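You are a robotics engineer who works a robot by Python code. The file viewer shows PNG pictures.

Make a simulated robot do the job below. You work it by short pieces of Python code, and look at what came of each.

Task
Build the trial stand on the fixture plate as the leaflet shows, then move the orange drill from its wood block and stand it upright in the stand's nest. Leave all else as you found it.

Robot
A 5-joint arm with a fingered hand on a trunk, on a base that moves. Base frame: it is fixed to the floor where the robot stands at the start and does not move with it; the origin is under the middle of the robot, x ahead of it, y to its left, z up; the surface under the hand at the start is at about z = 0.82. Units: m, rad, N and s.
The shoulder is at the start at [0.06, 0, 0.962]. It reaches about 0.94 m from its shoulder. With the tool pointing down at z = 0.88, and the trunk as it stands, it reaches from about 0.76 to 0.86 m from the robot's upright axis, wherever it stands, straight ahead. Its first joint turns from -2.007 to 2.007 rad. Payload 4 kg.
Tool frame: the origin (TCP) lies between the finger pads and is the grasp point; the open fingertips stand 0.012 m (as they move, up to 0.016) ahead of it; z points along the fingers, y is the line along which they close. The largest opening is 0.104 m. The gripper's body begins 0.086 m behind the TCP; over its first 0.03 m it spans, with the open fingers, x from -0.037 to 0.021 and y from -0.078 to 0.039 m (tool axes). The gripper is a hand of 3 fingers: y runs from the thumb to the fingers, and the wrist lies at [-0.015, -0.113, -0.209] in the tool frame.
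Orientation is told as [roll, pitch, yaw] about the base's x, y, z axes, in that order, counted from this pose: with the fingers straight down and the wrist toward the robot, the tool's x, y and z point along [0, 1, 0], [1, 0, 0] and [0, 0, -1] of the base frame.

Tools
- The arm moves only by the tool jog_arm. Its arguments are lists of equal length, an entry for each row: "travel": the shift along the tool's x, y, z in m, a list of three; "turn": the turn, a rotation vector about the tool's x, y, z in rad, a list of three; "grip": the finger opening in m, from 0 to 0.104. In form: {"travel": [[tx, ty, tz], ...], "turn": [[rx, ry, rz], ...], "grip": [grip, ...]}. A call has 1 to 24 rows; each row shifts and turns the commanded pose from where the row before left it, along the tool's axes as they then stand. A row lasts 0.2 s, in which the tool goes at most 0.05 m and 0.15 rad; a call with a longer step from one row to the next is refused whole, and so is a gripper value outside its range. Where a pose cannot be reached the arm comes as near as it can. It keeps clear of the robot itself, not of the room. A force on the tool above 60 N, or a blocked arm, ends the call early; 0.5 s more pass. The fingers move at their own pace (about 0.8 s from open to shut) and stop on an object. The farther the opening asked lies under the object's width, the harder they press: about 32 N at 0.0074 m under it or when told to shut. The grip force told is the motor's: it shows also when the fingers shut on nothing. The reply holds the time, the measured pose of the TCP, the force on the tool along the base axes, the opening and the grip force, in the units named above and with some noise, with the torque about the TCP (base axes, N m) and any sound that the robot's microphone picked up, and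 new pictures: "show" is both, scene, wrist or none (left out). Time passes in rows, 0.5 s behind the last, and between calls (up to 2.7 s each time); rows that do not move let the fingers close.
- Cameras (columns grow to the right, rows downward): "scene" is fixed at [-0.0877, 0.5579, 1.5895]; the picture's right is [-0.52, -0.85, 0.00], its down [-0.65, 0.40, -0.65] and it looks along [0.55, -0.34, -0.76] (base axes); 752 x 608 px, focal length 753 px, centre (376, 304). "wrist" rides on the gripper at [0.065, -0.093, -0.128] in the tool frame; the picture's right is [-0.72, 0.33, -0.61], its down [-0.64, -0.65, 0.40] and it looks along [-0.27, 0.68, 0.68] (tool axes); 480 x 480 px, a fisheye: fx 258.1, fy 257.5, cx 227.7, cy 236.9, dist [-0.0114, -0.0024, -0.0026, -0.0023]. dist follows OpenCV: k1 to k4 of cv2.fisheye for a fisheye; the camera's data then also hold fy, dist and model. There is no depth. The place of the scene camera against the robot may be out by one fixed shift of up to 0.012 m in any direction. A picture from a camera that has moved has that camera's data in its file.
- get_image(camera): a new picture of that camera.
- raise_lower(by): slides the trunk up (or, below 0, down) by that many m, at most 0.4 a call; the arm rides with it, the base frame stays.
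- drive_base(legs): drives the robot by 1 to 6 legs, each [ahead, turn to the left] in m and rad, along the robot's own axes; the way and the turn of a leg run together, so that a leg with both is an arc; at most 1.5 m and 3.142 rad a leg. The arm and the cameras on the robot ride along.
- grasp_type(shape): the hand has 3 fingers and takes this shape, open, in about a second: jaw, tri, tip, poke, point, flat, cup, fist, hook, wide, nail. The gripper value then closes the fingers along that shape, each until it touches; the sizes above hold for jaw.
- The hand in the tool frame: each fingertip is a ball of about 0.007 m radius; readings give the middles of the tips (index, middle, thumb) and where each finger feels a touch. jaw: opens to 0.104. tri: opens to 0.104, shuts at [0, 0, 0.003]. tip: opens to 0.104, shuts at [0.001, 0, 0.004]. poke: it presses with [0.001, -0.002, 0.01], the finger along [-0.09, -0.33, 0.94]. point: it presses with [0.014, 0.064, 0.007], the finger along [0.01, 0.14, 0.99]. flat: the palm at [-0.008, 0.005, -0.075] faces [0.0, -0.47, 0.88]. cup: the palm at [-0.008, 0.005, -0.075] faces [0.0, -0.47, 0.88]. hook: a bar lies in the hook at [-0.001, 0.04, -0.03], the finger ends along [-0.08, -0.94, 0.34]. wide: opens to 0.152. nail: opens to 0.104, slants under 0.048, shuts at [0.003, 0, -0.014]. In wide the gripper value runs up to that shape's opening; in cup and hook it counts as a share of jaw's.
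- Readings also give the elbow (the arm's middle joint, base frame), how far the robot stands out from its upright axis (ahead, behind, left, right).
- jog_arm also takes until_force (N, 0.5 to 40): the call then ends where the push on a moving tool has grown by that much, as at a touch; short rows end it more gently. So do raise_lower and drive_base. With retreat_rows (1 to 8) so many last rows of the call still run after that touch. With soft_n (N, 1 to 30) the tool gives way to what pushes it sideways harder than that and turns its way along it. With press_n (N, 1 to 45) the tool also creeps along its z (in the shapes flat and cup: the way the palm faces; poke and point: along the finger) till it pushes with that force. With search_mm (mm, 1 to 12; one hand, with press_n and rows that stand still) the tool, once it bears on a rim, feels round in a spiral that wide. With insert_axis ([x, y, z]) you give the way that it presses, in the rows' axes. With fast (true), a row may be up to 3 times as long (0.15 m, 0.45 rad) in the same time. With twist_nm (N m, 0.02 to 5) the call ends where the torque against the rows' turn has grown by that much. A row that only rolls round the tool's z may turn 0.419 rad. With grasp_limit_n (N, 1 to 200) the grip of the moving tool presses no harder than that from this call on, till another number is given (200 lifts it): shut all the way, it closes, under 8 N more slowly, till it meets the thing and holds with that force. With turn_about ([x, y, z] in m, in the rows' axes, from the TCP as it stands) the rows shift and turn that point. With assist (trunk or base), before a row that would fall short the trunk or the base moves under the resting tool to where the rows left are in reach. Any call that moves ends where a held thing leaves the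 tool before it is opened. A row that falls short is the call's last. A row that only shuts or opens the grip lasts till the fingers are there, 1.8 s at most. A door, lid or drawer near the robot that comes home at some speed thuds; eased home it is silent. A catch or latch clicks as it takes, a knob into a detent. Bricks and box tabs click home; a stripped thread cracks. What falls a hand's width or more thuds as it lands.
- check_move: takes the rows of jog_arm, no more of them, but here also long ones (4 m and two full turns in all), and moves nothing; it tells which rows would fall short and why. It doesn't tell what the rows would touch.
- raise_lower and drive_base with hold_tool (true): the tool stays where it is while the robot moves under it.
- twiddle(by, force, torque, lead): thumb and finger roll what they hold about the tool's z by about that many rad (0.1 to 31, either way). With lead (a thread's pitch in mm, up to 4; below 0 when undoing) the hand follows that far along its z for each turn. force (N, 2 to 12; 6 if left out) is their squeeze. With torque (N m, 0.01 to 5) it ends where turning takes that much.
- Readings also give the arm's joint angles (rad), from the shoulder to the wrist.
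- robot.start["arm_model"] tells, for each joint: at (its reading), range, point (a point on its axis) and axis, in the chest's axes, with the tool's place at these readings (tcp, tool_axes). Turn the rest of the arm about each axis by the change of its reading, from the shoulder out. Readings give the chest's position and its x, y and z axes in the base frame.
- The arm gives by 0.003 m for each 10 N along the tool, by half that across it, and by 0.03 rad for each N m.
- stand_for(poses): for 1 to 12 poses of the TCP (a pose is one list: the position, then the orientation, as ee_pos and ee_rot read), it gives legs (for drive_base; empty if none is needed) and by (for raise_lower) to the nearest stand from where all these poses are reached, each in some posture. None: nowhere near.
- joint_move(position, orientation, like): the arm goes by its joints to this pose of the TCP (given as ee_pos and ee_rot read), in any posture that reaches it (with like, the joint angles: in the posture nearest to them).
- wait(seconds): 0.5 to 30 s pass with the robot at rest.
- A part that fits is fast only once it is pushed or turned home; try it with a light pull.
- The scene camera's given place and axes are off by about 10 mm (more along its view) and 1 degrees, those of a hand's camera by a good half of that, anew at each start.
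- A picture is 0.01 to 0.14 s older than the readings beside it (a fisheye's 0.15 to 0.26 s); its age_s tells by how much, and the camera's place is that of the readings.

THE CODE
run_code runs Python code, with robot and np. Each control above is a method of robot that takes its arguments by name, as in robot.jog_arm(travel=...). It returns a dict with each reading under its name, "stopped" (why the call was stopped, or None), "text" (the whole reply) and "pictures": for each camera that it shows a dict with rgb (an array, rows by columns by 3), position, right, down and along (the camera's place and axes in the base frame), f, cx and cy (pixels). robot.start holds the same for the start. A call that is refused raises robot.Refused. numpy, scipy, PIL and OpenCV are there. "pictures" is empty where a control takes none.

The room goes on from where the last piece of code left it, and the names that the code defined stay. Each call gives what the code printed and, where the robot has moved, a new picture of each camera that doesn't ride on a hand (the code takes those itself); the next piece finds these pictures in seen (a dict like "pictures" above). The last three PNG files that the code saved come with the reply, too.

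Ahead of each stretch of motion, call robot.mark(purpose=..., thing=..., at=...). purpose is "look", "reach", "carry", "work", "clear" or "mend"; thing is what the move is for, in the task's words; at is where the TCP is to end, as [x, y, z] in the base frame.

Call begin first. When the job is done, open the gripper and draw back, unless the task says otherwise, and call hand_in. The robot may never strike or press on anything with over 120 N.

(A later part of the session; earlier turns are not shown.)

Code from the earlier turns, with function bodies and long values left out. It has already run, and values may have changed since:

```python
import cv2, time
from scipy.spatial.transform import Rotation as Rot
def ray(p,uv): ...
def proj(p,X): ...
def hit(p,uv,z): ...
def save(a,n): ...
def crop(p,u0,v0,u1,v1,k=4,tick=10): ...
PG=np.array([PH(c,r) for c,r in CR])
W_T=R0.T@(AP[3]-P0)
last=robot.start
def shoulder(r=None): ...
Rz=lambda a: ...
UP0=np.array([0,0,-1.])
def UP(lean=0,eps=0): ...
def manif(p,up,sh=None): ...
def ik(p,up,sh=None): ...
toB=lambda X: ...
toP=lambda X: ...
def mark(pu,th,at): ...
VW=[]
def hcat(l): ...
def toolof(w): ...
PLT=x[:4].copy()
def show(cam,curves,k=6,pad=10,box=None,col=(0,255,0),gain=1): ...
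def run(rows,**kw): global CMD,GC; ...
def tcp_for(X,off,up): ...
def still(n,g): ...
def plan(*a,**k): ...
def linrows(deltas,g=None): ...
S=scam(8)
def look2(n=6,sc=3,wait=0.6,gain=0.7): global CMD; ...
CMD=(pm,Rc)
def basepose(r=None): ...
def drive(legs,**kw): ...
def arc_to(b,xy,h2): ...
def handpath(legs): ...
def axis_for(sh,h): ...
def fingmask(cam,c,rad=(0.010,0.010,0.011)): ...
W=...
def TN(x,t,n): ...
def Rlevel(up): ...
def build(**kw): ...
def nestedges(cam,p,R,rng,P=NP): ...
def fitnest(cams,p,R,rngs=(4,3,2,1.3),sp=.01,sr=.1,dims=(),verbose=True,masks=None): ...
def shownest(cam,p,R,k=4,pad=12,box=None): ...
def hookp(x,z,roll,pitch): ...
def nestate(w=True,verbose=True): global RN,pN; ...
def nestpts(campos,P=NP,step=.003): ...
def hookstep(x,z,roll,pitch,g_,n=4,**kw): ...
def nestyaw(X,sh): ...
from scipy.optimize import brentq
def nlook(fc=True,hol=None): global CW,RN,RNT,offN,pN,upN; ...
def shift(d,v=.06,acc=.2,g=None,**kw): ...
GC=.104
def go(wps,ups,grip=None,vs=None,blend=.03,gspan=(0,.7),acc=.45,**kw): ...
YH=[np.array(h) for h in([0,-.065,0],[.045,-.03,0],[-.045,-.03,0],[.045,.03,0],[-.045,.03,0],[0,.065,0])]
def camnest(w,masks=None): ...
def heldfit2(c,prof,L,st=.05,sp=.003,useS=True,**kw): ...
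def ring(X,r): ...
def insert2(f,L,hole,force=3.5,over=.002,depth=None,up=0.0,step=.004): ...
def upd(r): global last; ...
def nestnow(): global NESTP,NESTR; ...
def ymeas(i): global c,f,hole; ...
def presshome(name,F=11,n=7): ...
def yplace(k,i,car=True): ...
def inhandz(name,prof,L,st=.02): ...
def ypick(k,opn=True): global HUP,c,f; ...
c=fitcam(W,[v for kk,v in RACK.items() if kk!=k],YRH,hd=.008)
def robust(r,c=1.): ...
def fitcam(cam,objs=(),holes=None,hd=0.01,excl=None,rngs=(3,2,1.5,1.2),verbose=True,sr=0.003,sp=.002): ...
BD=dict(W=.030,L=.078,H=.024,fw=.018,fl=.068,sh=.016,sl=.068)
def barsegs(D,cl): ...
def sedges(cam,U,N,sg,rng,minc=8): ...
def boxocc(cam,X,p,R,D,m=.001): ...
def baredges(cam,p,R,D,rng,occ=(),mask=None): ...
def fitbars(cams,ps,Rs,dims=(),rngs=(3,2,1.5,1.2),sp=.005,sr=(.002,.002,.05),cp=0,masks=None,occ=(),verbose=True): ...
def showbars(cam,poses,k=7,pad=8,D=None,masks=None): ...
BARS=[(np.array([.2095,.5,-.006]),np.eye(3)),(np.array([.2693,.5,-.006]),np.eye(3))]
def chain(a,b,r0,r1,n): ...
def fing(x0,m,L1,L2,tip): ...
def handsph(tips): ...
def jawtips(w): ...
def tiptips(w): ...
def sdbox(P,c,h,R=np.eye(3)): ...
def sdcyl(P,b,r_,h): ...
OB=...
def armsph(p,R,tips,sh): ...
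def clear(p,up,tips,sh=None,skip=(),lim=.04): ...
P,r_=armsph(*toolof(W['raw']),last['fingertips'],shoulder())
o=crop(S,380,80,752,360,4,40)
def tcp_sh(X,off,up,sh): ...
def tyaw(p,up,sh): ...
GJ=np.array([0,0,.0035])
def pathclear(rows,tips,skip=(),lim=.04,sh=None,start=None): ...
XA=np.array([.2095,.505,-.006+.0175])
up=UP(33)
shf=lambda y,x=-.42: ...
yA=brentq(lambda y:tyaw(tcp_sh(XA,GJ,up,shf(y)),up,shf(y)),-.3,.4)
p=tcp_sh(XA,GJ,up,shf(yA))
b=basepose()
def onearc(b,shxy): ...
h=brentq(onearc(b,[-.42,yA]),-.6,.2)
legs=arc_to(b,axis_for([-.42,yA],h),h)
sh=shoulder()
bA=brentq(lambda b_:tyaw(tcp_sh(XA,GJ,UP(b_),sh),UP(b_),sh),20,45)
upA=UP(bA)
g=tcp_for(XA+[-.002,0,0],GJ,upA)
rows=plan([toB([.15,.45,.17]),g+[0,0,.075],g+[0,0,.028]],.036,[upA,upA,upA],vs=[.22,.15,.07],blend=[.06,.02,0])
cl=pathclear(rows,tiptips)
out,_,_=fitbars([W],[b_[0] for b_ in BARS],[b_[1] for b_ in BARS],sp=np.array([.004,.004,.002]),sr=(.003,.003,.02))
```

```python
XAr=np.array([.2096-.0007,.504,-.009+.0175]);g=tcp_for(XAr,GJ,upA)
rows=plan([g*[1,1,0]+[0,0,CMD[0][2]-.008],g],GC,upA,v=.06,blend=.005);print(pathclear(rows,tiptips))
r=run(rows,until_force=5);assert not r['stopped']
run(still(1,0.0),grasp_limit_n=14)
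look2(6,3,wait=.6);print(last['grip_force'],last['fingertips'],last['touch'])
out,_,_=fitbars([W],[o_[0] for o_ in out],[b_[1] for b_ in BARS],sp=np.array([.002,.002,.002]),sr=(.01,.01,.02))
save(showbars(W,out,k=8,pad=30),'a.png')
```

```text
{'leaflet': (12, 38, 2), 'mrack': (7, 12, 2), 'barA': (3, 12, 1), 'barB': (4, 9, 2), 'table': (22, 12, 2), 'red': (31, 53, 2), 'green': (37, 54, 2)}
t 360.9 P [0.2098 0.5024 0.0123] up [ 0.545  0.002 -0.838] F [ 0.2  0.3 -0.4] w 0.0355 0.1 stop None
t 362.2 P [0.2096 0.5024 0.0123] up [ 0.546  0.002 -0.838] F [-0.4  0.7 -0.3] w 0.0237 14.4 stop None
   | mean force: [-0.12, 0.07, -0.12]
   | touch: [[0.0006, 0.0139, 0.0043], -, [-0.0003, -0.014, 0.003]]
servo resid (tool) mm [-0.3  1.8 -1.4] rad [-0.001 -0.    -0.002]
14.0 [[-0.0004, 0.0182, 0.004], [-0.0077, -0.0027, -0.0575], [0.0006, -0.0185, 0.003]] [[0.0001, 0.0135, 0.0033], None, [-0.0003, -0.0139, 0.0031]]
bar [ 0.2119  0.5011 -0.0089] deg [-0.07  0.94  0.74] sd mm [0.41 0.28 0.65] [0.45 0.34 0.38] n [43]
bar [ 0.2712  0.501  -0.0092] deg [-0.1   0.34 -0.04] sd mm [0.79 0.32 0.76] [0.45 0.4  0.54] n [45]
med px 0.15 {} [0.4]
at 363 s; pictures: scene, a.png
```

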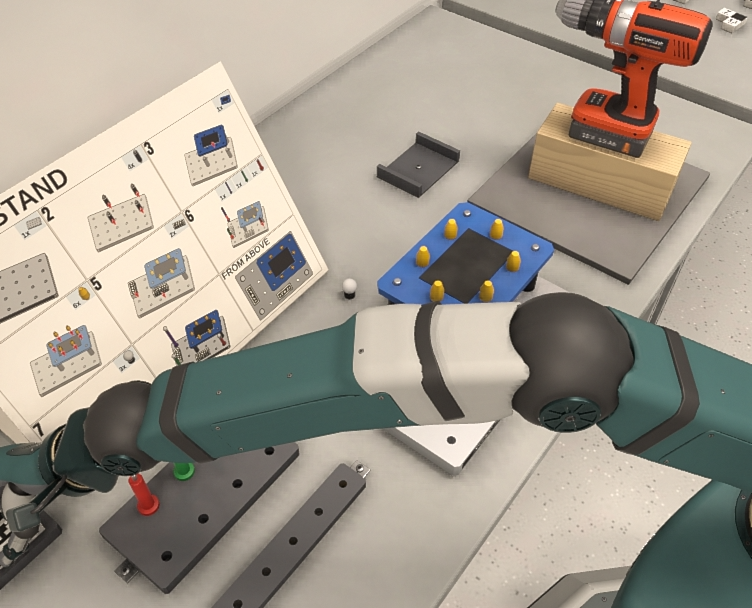

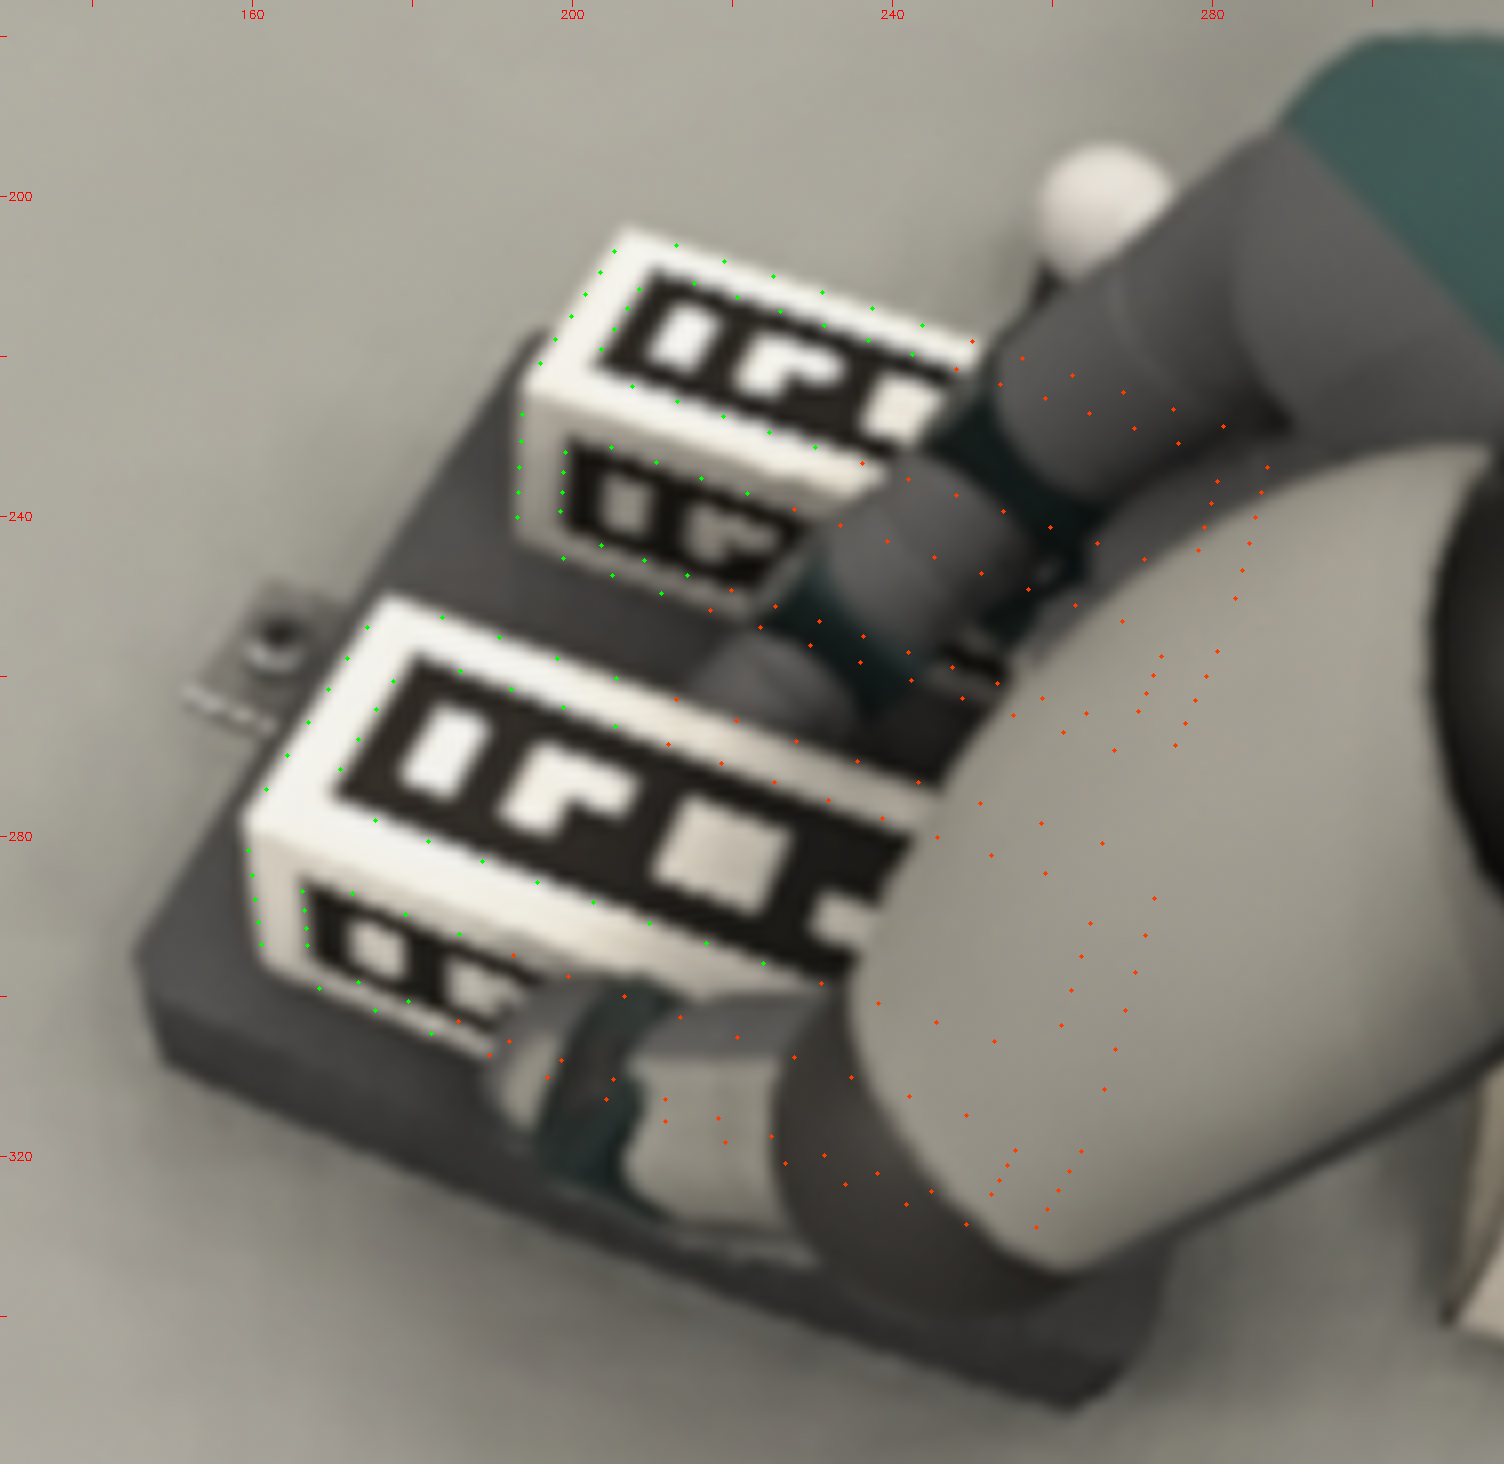

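```python
def setheld(p,R,c=None):
    global BOFF,BRT
    c=c or W;BOFF=c['TR'].T@(p-c['TP']);BRT=c['TR'].T@R
setheld(*out[0]);del OB['barA']
mark('carry','marker bar',toB([0,.125,.02]));p=CMD[0];u0=CMD[1].T@[0,0,1]
rows=plan([p+[0,0,.016],p+[0,0,.06],toB([.16,.47,.185]),toB([.025,.326,.205])],0.0,[u0,u0,upA,upA],vs=[.03,.08,.16,.16],blend=[.002,.015,.04,0],acc=.3)
print(pathclear(rows,last['fingertips']),robot.check_move(**{k:v[:24] for k,v in rows.items()})['text'].split('\n')[0])
run(rows);look2(6,3)
def barheld(cams=None,c=None,sp=.002,sr=(.03,.03,.03),rngs=(4,3,2,1.3)):
    c=c or W;ms=[None]+([fingmask(S,c)] if cams and len(cams)>1 else [])
    o,_,_=fitbars(cams or [c],[c['TP']+c['TR']@BOFF],[c['TR']@BRT],sp=sp,sr=sr,rngs=rngs,masks=ms)
    b0,R0_=BOFF,BRT;setheld(*o[0],c);print('in-hand shift mm',((BOFF-b0)*1e3).round(1),'deg',np.degrees(Rot.from_matrix(R0_.T@BRT).as_rotvec()).round(2),last['grip_force']);return o[0]
o=barheld([W,S])
save(hcat([showbars(W,[o],k=7,pad=20),showbars(S,[o],k=7,pad=20,masks=fingmask(S,W))]),'a.png')
```

```text
{'table': (26, 12, 0), 'leaflet': (13, 38, 0), 'mrack': (11, 12, 0), 'red': (35, 53, 0), 'green': (40, 53, 0), 'barB': (10, 9, 0)} every row is in reach
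t 366.7 P [0.0258 0.326  0.2041] up [ 0.546  0.004 -0.838] F [-0.5 -0.3 -0.5] w 0.0225 14.3 stop None
   | touch: [[-0.0004, 0.014, 0.0038], -, [0.0002, -0.0139, 0.0033]]
servo resid (tool) mm [-0.5  2.5 -0.6] rad [-0.002 -0.    -0.004]
bar [0.0265 0.3238 0.185 ] deg [ 0.67  1.69 -2.95] sd mm [0.17 0.11 0.2 ] [0.41 0.35 0.26] n [41, 53]
med px 0.16 {} [0.31 0.43]
in-hand shift mm [ 0.3 -1.4 -2.2] deg [ 0.73  0.84 -0.13] 13.7
at 367 s; pictures: scene
```

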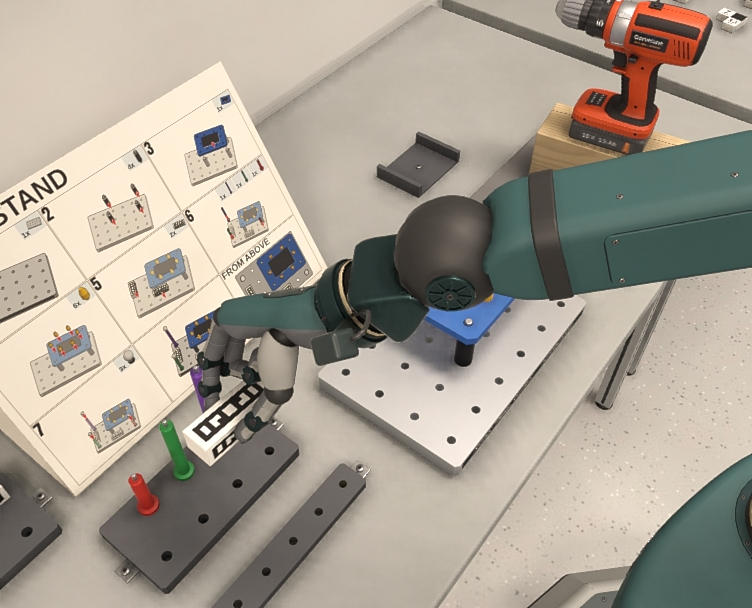

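```python
def heldyaw(X,sh,up=None):
    up=BRT[:,2] if up is None else up;p=tcp_sh(X,BOFF,up,sh);Rn=Rz(PLT[3]).T@manif(p,up,sh)@BRT;return np.degrees(np.arctan2(Rn[1,0],Rn[0,0])),p
DA=np.array([0,.125,0.]);print(BRT[:,2],upA,BOFF)
y=brentq(lambda y:heldyaw(DA,shf(y,-.485))[0]+90,.4,1.2);p=heldyaw(DA,shf(y,-.485))[1];print(y,ik(p+[0,0,.06],BRT[:,2],shf(y,-.485)),clear(p+[0,0,.02],BRT[:,2],tiptips(.04),shf(y,-.485)))
b=basepose();h2=np.radians(-92);tgt=axis_for([-.485,y],h2)
def twoarc(b,tgt,h2,h1,sg=-1):
    t1,t2=h1-b[2],h2-h1;a1,a2=b[2]+t1/2,h1+t2/2;L=np.linalg.solve(np.array([[np.cos(a1),np.cos(a2)],[np.sin(a1),np.sin(a2)]]),tgt-b[:2])
    k_=lambda t:1 if abs(t)<1e-6 else (t/2)/np.sin(t/2)
    return [[L[0]*k_(t1),t1],[L[1]*k_(t2),t2]]
legs=twoarc(b,tgt,h2,np.radians(-104));print(np.round(legs,3),tgt);handpath(legs)
save(showbars(W,[o],k=7,pad=20),'a.png');save(showbars(S,[o],k=7,pad=20,masks=fingmask(S,W)),'b.png')
```

```text
[ 0.5359  0.0333 -0.8436] [ 0.5458 -0.     -0.8379] [-0.0123  0.0008  0.015 ]
0.7880070979856312 {'D': np.float64(0.664), 'upper': np.float64(29.3), 'ok': True} {'plate': (29, 37), 'nest': (31, 5)}
[[-0.215 -1.557]
 [-0.671  0.209]] [-0.4829  0.848 ]
[-0.477  0.018] -15.0 tcp [0.025 0.326]
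[-0.539  0.053] -45.0 tcp [0.05  0.071]
[-0.575  0.115] -74.0 tcp [-0.055 -0.162]
[-0.576  0.186] -104.0 tcp [-0.262 -0.313]
[-0.53   0.404] -100.0 tcp [-0.181 -0.071]
[-0.499  0.626] -96.0 tcp [-0.118  0.176]
[-0.483  0.848] -92.0 tcp [-0.072  0.426]
at 367 s; pictures: a.png, b.png
```

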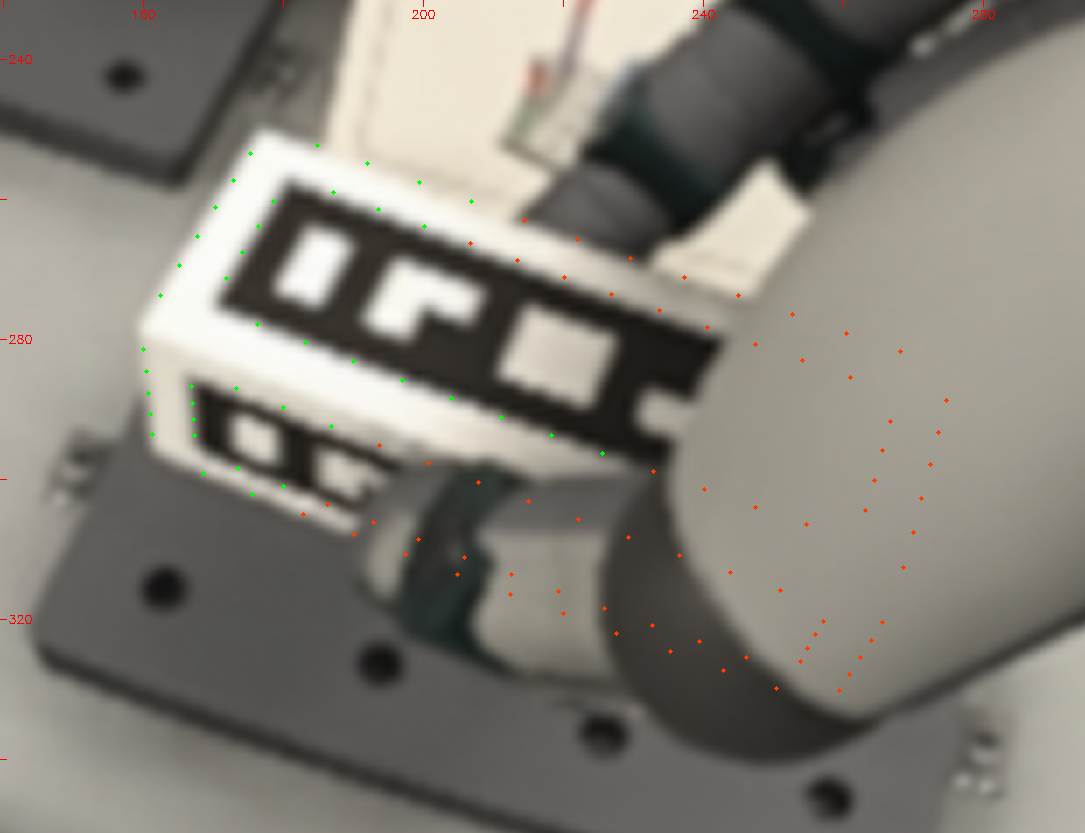

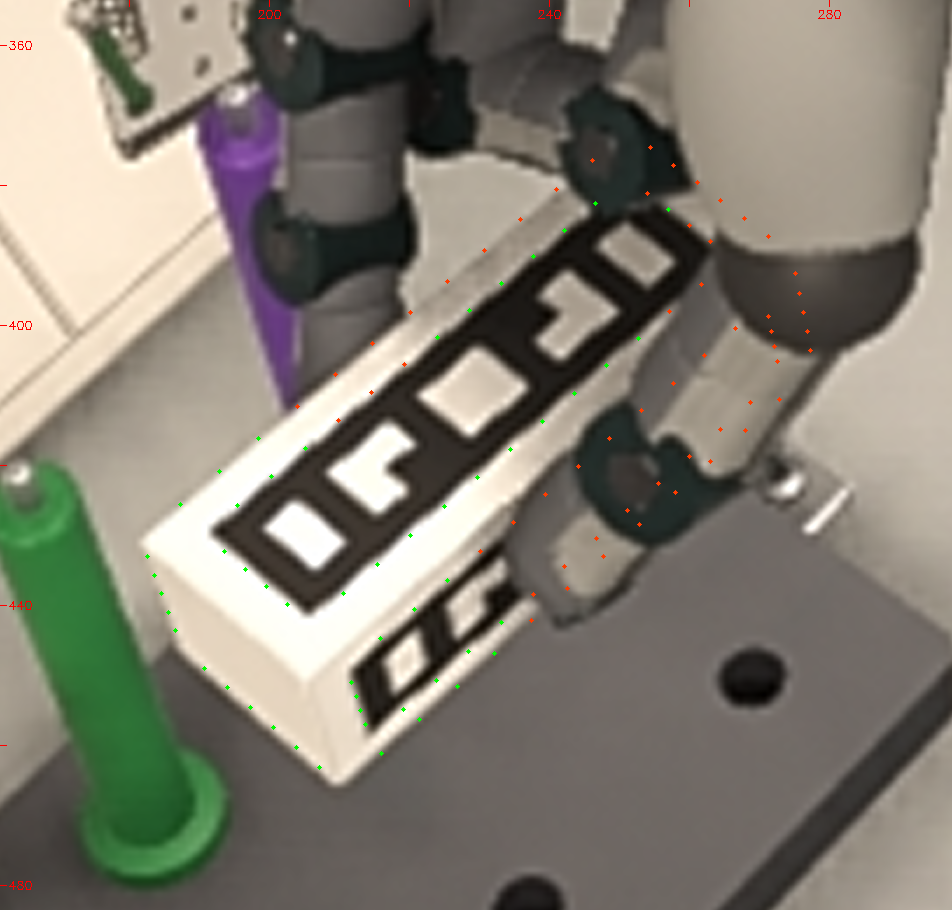

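```python
drive(legs)
look2(6,3);o=barheld([W]);print(heldyaw(DA,shoulder())[0])
save(crop(W,0,0,480,480,2,40),'a.png')
```

```text
t 374.8 P [-0.0693  0.4239  0.2039] up [ 0.549 -0.002 -0.836] F [ 0.4 -0.8 -1.4] w 0.0229 13.9 stop None
   | touch: [[0.0, 0.0136, 0.0042], -, [0.0001, -0.0143, 0.0032]]
   | cut short: leg 1
base [-0.4748  0.8502] -93.0 shoulder [-0.4779  0.7903  0.1178]
servo resid (tool) mm [ 0.8 -0.1  0.4] rad [-0.001 -0.001  0.001]
bar [-0.0701  0.4222  0.1832] deg [  1.33   1.68 -81.  ] sd mm [0.44 0.47 0.77] [0.48 0.81 0.53] n [40]
med px 0.15 {} [0.31]
in-hand shift mm [0.2 0.7 1.8] deg [ 0.44 -0.31  0.39] 13.9
-89.96662459676641
at 375 s; pictures: scene, a.png
```

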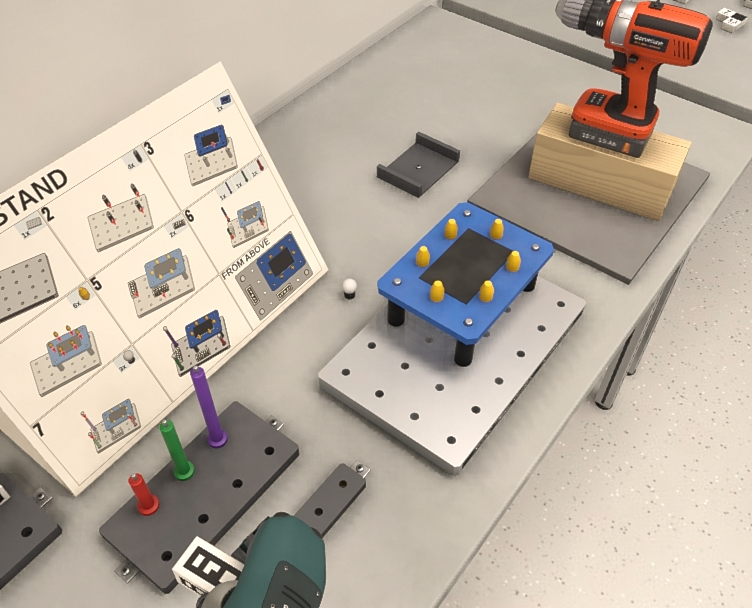

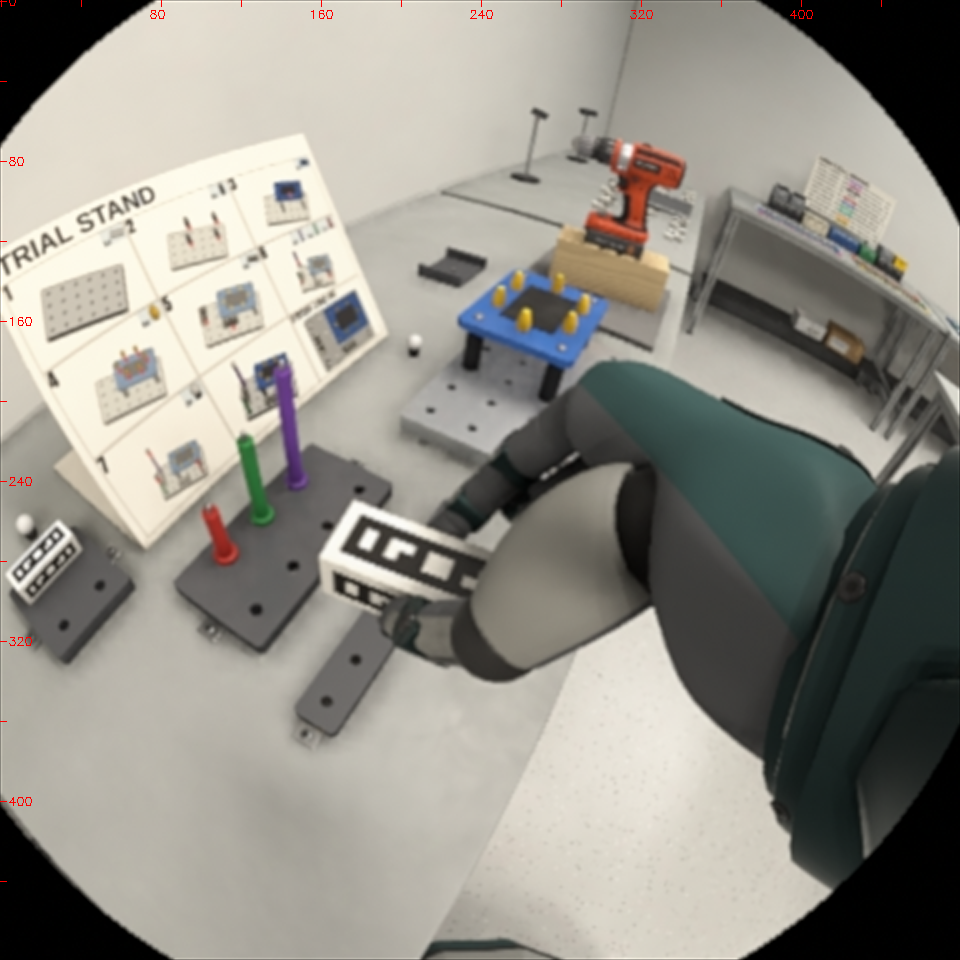

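```python
up=BRT[:,2].copy();g=tcp_for(DA+[0,0,.022],BOFF,up)
rows=plan([g+Rz(PLT[3])@[-.01,.03,.06],g+[0,0,.02],g],0.0,up,vs=[.2,.12,.05],blend=[.04,.01,0],acc=.3)
print(pathclear(rows,last['fingertips']),robot.check_move(**rows)['text'].split('\n')[0])
run(rows);look2(6,4)
def barmeas(useS=True):
    global c,o
    c=fitcam(W,[],PG,excl=lambda U:~boxocc(W,hit(W,U,0.),W['TP']+W['TR']@BOFF,W['TR']@BRT,BD,.004))
    o=barheld([c,S] if useS else [c],c,sp=.0015,sr=(.015,.015,.02),rngs=(3,2,1.3));return o
barmeas()
ex=[ring(h_,.005) for h_ in([.025,.125,0],[-.025,.125,0])]
save(show(c,[ring(h_,.005) for h_ in PG],4,box=(90,150,330,390)),'a.png');save(showbars(S,[o],k=7,pad=30,masks=fingmask(S,c)),'b.png')
```

```text
{'nest': (39, 5, 12), 'plate': (32, 12, 12)} every row is in reach
t 378.4 P [0.0021 0.1263 0.0433] up [ 0.53   0.029 -0.848] F [ 0.2 -0.3 -0.4] w 0.0232 13.9 stop None
   | touch: [[0.0, 0.014, 0.004], -, [0.0001, -0.0144, 0.0026]]
servo resid (tool) mm [ 1.5  1.  -0.3] rad [-0.     0.001 -0.002]
camfit d [ 0.0005  0.0006 -0.0003] rot [ 0.0016  0.001  -0.0011] n 0 5 med 0.29 sd [0.0002 0.0002 0.0002]
bar [0.0011 0.1251 0.0233] deg [  0.24  -0.04 -90.05] sd mm [0.29 0.45 0.6 ] [0.42 0.63 0.44] n [37, 27]
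med px 0.12 {} [0.28 0.29]
in-hand shift mm [ 0.3 -0.3 -0.5] deg [ 0.28 -0.07 -0.06] 13.8
at 379 s; pictures: scene, a.png, b.png
```

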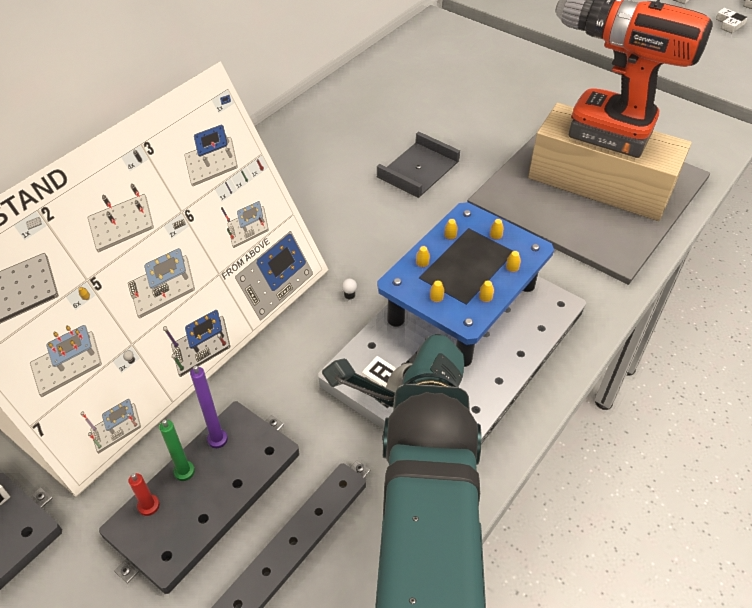

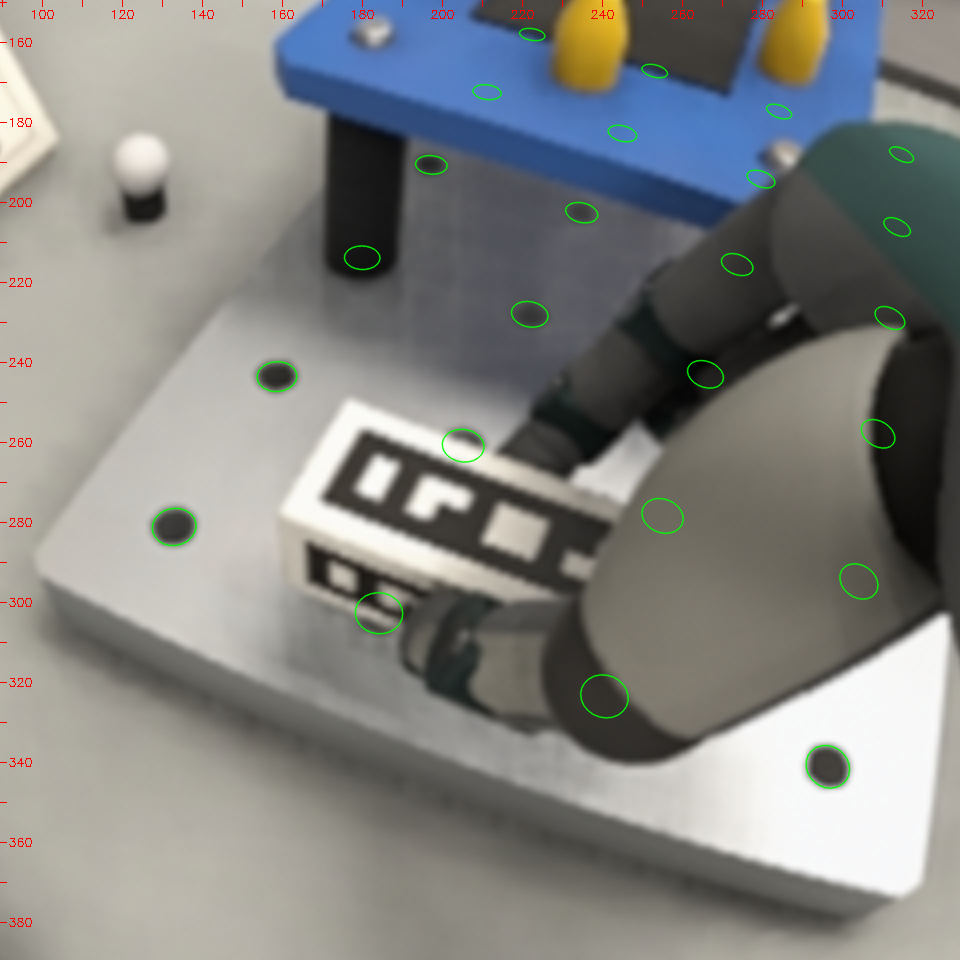

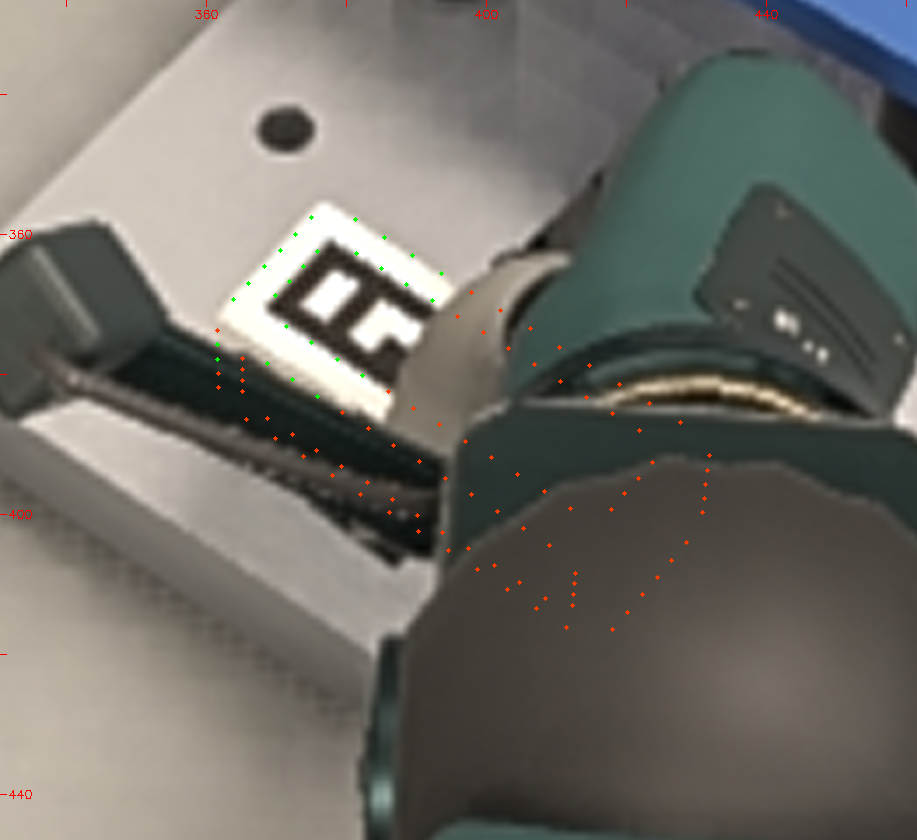

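```python
def barinsert(pb,dest,force=3.5,z1=.017,up=0,step=.0035):
    pm,Rm=toolof(W['raw']);e=toP(pm)-toP(CMD[0]);d=dest-pb+e*[1,1,0];h=pb[2]-dest[2];dz=min(0,z1-h)+up;D=h+dz+.003;n=int(np.ceil(D/step));z0=toP(pm)[2]
    first=[[d[0],d[1],dz*.5],[0,0,dz*.5]] if abs(dz)>.002 else [[d[0],d[1],dz]]
    r=run(linrows(first+[[0,0,-D/n]]*n),until_force=force)
    z=toP(toolof(robot.get_image(camera='wrist')['pictures']['wrist'])[0])[2];print('bar base now at',h+z-z0);return h+z-z0
zz=barinsert(o[0]+[-.0001,.0008,.0012],DA)
look2(6,4);barmeas()
save(showbars(c,[o],k=7,pad=30),'a.png')
```

```text
t 381.5 P [0.001  0.1274 0.0171] up [ 0.529  0.03  -0.848] F [-1.8 -0.6  1.1] w 0.0237 13.6 stop stopped in row 8: the force on the tool changed by as much as was asked; the commanded pose now lies on the row's line, as far along as the tool got
   | touch: [[0.0, 0.0141, 0.0043], -, [0.0003, -0.0139, 0.0032]]
   | stopped in row 8: the force on the tool changed by as much as was asked; the commanded pose now lies on the row's line, as far along as the tool got
bar base now at -0.0019206535853274545
servo resid (tool) mm [ 0.8 -1.2 -0.2] rad [-0.002  0.    -0.   ]
camfit d [ 0.0009 -0.0014  0.0011] rot [-0.0012  0.0046 -0.0017] n 0 7 med 0.47 sd [0.0001 0.0001 0.0002]
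bar [ 0.0005  0.124  -0.0019] deg [ -0.3    0.46 -90.39] sd mm [0.28 0.45 0.59] [0.42 0.61 0.43] n [38, 32]
med px 0.12 {} [0.32 0.19]
in-hand shift mm [0.1 0.3 0.3] deg [-0.3   0.7  -0.18] 14.0
at 382 s; pictures: scene, a.png
```

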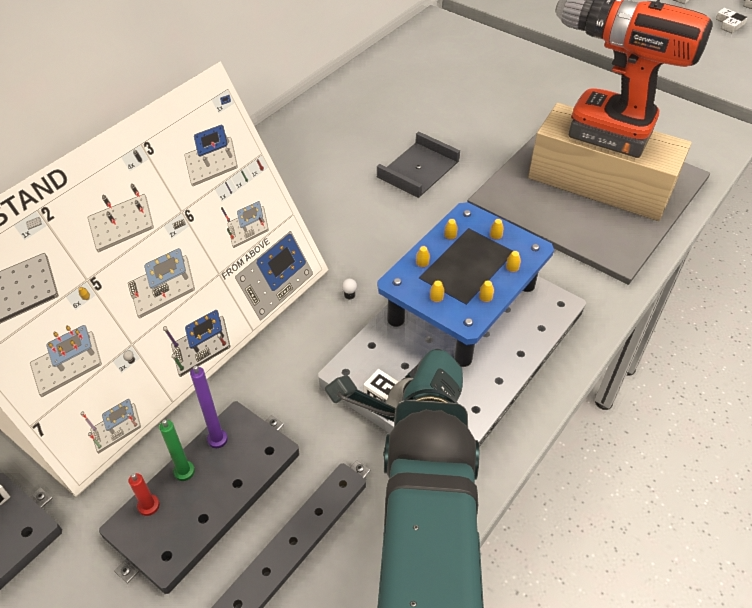

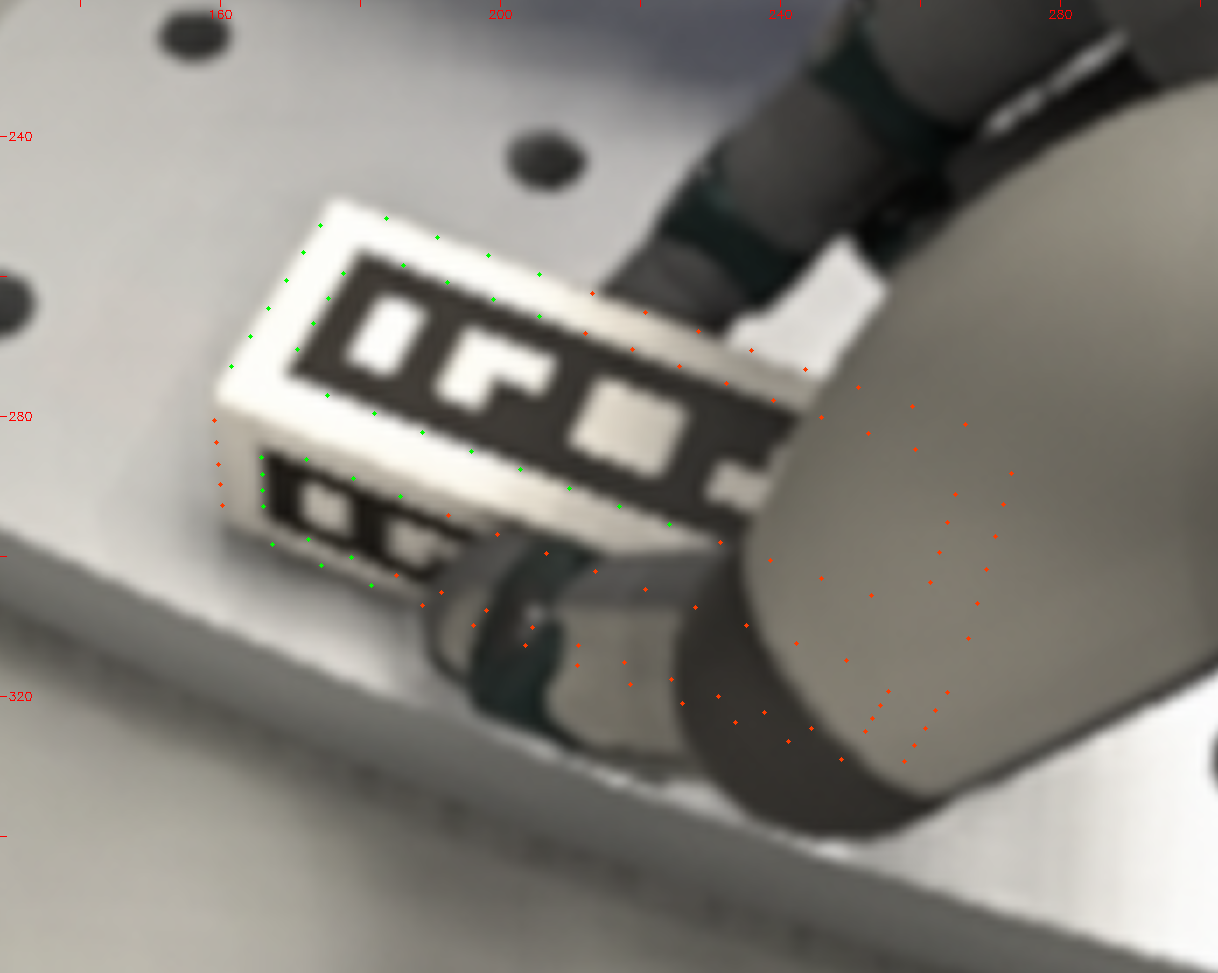

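```python
print(presshome('marker bar',12,7))
look2(6,4);barmeas();print(last['mean force'])
```

```text
t 384.2 P [-0.0003  0.1253  0.0162] up [ 0.529  0.033 -0.848] F [-1.  -1.5  2.9] w 0.0246 14.4 stop stopped in row 7: the force on the tool changed by as much as was asked; the commanded pose now lies on the row's line, as far along as the tool got
   | touch: [[0.0007, 0.014, 0.004], -, [0.0016, -0.0139, 0.0026]]
   | stopped in row 7: the force on the tool changed by as much as was asked; the commanded pose now lies on the row's line, as far along as the tool got
False
servo resid (tool) mm [ 0.6  0.8 -2.2] rad [-0.005  0.    -0.001]
camfit d [0.0018 0.0008 0.0011] rot [ 0.0008  0.0021 -0.0002] n 0 7 med 0.34 sd [0.0001 0.0001 0.0002]
bar [ 0.0007  0.1242 -0.0019] deg [ -0.26   0.57 -89.6 ] sd mm [0.28 0.44 0.58] [0.4  0.6  0.42] n [38, 34]
med px 0.13 {} [0.27 0.26]
in-hand shift mm [ 1.  -0.1 -0.5] deg [-0.12  0.16  0.76] 14.1
[0.59, -1.43, 3.63]
at 385 s; pictures: scene
```

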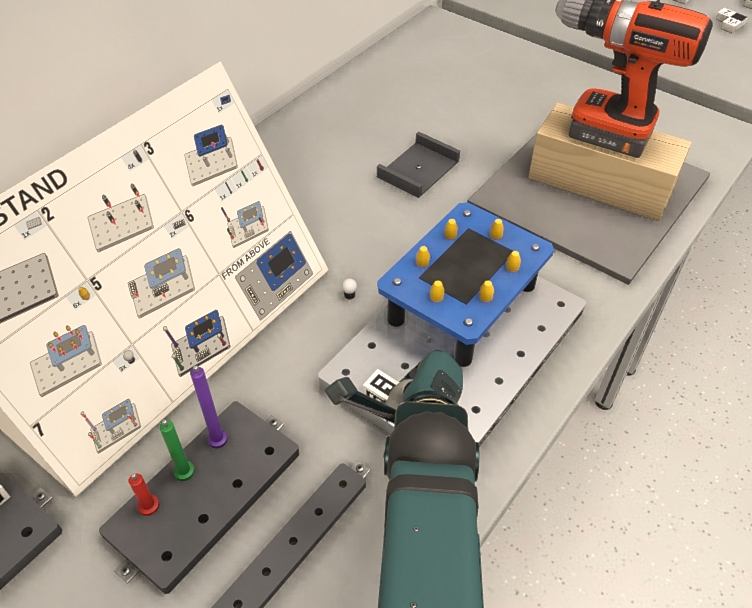

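```python
A_=[];b_=[]
for i,uv in((32,[[162,178],[210,118],[270,61]]),(100,[[72,88],[92,38],[110,2]]),(6,[[43,117],[55,60],[77,2]]),(70,[[88,70],[102,35],[118,8]])):
    d=ray(VW[i],np.array(uv,float));az=np.arctan2(d[:,1],d[:,0]);print(i,np.degrees(az).round(1),VW[i]['position'])
    if i!=70:
        for a in az:n=np.array([-np.sin(a),np.cos(a)]);A_.append(n);b_.append(n@VW[i]['position'][:2])
print(np.linalg.lstsq(np.array(A_),np.array(b_),rcond=None)[0])
print(VW[70]['raw']['r']['fingertips'])
def tiptips(w):return [[.0005,w/2+.007,.004],[-.009,-.003,-.046],[0,-w/2-.008,.003]]
OB['barA']=lambda P:sdbox(P,[0,.125,.012],[.0375,.014,.012])
XB=np.array([.2693,.5,-.006+.0175])
for beta in(45,50,56,62):
    up=UP(beta);X=XB
    for x in(-.33,-.36):
        y=brentq(lambda y:tyaw(tcp_sh(X,GJ,up,shf(y,x)),up,shf(y,x))+90,.7,1.5);p=tcp_sh(X,GJ,up,shf(y,x));print(beta,x,'pick shY',round(y,3),ik(p+[0,0,.04],up,shf(y,x)))
    print('    ',clear(p,up,tiptips(.087),shf(y,x)))
    X=np.array([-.075,0,.0175]);y=brentq(lambda y:tyaw(tcp_sh(X,GJ,up,shf(y,-.48)),up,shf(y,-.48))+90,.1,1.2);p=tcp_sh(X,GJ,up,shf(y,-.48));print('   place shY',round(y,3),ik(p+[0,0,.1],up,shf(y,-.48)),clear(p,up,tiptips(.09),shf(y,-.48)))
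```

```text
32 [66.3 67.  66.4] [-0.3499  0.3512  0.296 ]
100 [78.1 78.1 78.3] [-0.1218  0.4283  0.1688]
6 [83.7 84.4 84.9] [-0.0411  0.4008  0.2419]
70 [58.5 58.9 58.7] [-0.1192  0.2394  0.3073]
[0.0478 1.2627]
[[0.0004, 0.0582, 0.0018], [-0.0087, -0.0034, -0.0462], [0.0005, -0.0589, 0.0006]]
45 -0.33 pick shY 1.08 {'D': np.float64(0.645), 'upper': np.float64(29.7), 'ok': True}
45 -0.36 pick shY 1.112 {'D': np.float64(0.688), 'upper': np.float64(16.0), 'ok': True}
     {'table': (25, 12), 'leaflet': (21, 7), 'leafbase': (35, 12), 'mrack': (11, 12), 'barB': (6, 12)}
   place shY 0.373 {'D': np.float64(0.383), 'upper': np.float64(80.1), 'ok': True} {'table': (31, 12), 'plate': (10, 12), 'nest': (39, 8), 'standoffs': (40, 37)}
50 -0.33 pick shY 1.033 {'D': np.float64(0.601), 'upper': np.float64(36.9), 'ok': True}
50 -0.36 pick shY 1.063 {'D': np.float64(0.643), 'upper': np.float64(28.7), 'ok': True}
     {'table': (26, 12), 'leaflet': (21, 7), 'leafbase': (35, 12), 'mrack': (11, 12), 'barB': (6, 12)}
   place shY 0.342 {'D': np.float64(0.349), 'upper': np.float64(83.3), 'ok': True} {'table': (32, 12), 'plate': (11, 12), 'standoffs': (40, 37)}
56 -0.33 pick shY 0.99 {'D': np.float64(0.562), 'upper': np.float64(41.5), 'ok': True}
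56 -0.36 pick shY 1.018 {'D': np.float64(0.602), 'upper': np.float64(35.0), 'ok': True}
     {'table': (26, 12), 'leaflet': (20, 7), 'leafbase': (35, 12), 'mrack': (11, 12), 'barB': (6, 12)}
   place shY 0.314 {'D': np.float64(0.316), 'upper': np.float64(85.3), 'ok': True} {'table': (32, 12), 'plate': (11, 12), 'standoffs': (40, 37)}
62 -0.33 pick shY 0.959 {'D': np.float64(0.532), 'upper': np.float64(43.7), 'ok': True}
62 -0.36 pick shY 0.984 {'D': np.float64(0.572), 'upper': np.float64(38.0), 'ok': True}
     {'table': (26, 12), 'leaflet': (20, 7), 'leafbase': (35, 12), 'mrack': (11, 12), 'barB': (6, 12)}
   place shY 0.293 {'D': np.float64(0.29), 'upper': np.float64(85.8), 'ok': True} {'table': (32, 12), 'plate': (11, 12), 'standoffs': (40, 37)}
at 385 s; pictures: none, as the robot has not moved
```

```python
up=UP(52);yB=brentq(lambda y:tyaw(tcp_sh(XB,GJ,up,shf(y,-.372)),up,shf(y,-.372))+90,.7,1.5);b=basepose();h2=np.radians(-105)
legs=twoarc(b,axis_for([-.372,yB],h2),h2,np.radians(-124));print(yB,np.round(legs,3))
mark('clear','marker bar',CMD[0]+[0,0,.05]);run(still(1,.04))
u0=CMD[1].T@[0,0,1]
mark('reach','marker bar',tcp_sh(XB,GJ,up,shf(yB,-.372)))
rows=plan([CMD[0]+[0,0,.045],toB([-.02,.25,.18]),toB([.03,.48,.19])],.087,[u0,up,up],vs=[.1,.22,.22],blend=[.015,.06,0],gspan=(.35,.9))
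cl=pathclear(rows,tiptips);print(cl,robot.check_move(**rows)['text'].split('\n')[0]);assert min(v[0] for k,v in cl.items() if k not in('barA','plate'))>15
run(rows);handpath(legs);drive(legs)
look2(6,3);save(crop(W,0,0,480,480,3,40),'a.png')
```

```text
1.057578505615314 [[-0.019 -0.542]
 [-0.273  0.332]]
t 387.0 P [-0.0002  0.1253  0.0162] up [ 0.528  0.032 -0.849] F [-0.  -0.9 -0.6] w 0.0409 0.0 stop None
   | mean force: [-0.05, -0.36, 0.32]
{'table': (33, 37, 0), 'plate': (12, 37, 0), 'nest': (30, 5, 1), 'barA': (6, 12, 0)} every row is in reach
t 390.2 P [0.0318 0.4809 0.1869] up [ 0.788  0.004 -0.616] F [-0.2 -0.6  0. ] w 0.0875 0.0 stop None
[-0.475  0.85 ] -93.0 tcp [0.03 0.48]
[-0.474  0.857] -103.0 tcp [-0.044  0.402]
[-0.472  0.863] -114.0 tcp [-0.13   0.338]
[-0.469  0.869] -124.0 tcp [-0.227  0.291]
[-0.422  0.947] -118.0 tcp [-0.118  0.399]
[-0.385  1.029] -111.0 tcp [-0.022  0.519]
[-0.356  1.116] -105.0 tcp [0.06  0.648]
t 394.1 P [0.065  0.6501 0.1881] up [ 0.788  0.001 -0.616] F [ 0.5  0.1 -0.3] w 0.0875 0.1 stop None
base [-0.3601  1.1128] -104.3 shoulder [-0.3749  1.0546  0.1172]
servo resid (tool) mm [1.6 0.5 1. ] rad [-0.001 -0.     0.001]
at 395 s; pictures: scene, a.png
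```

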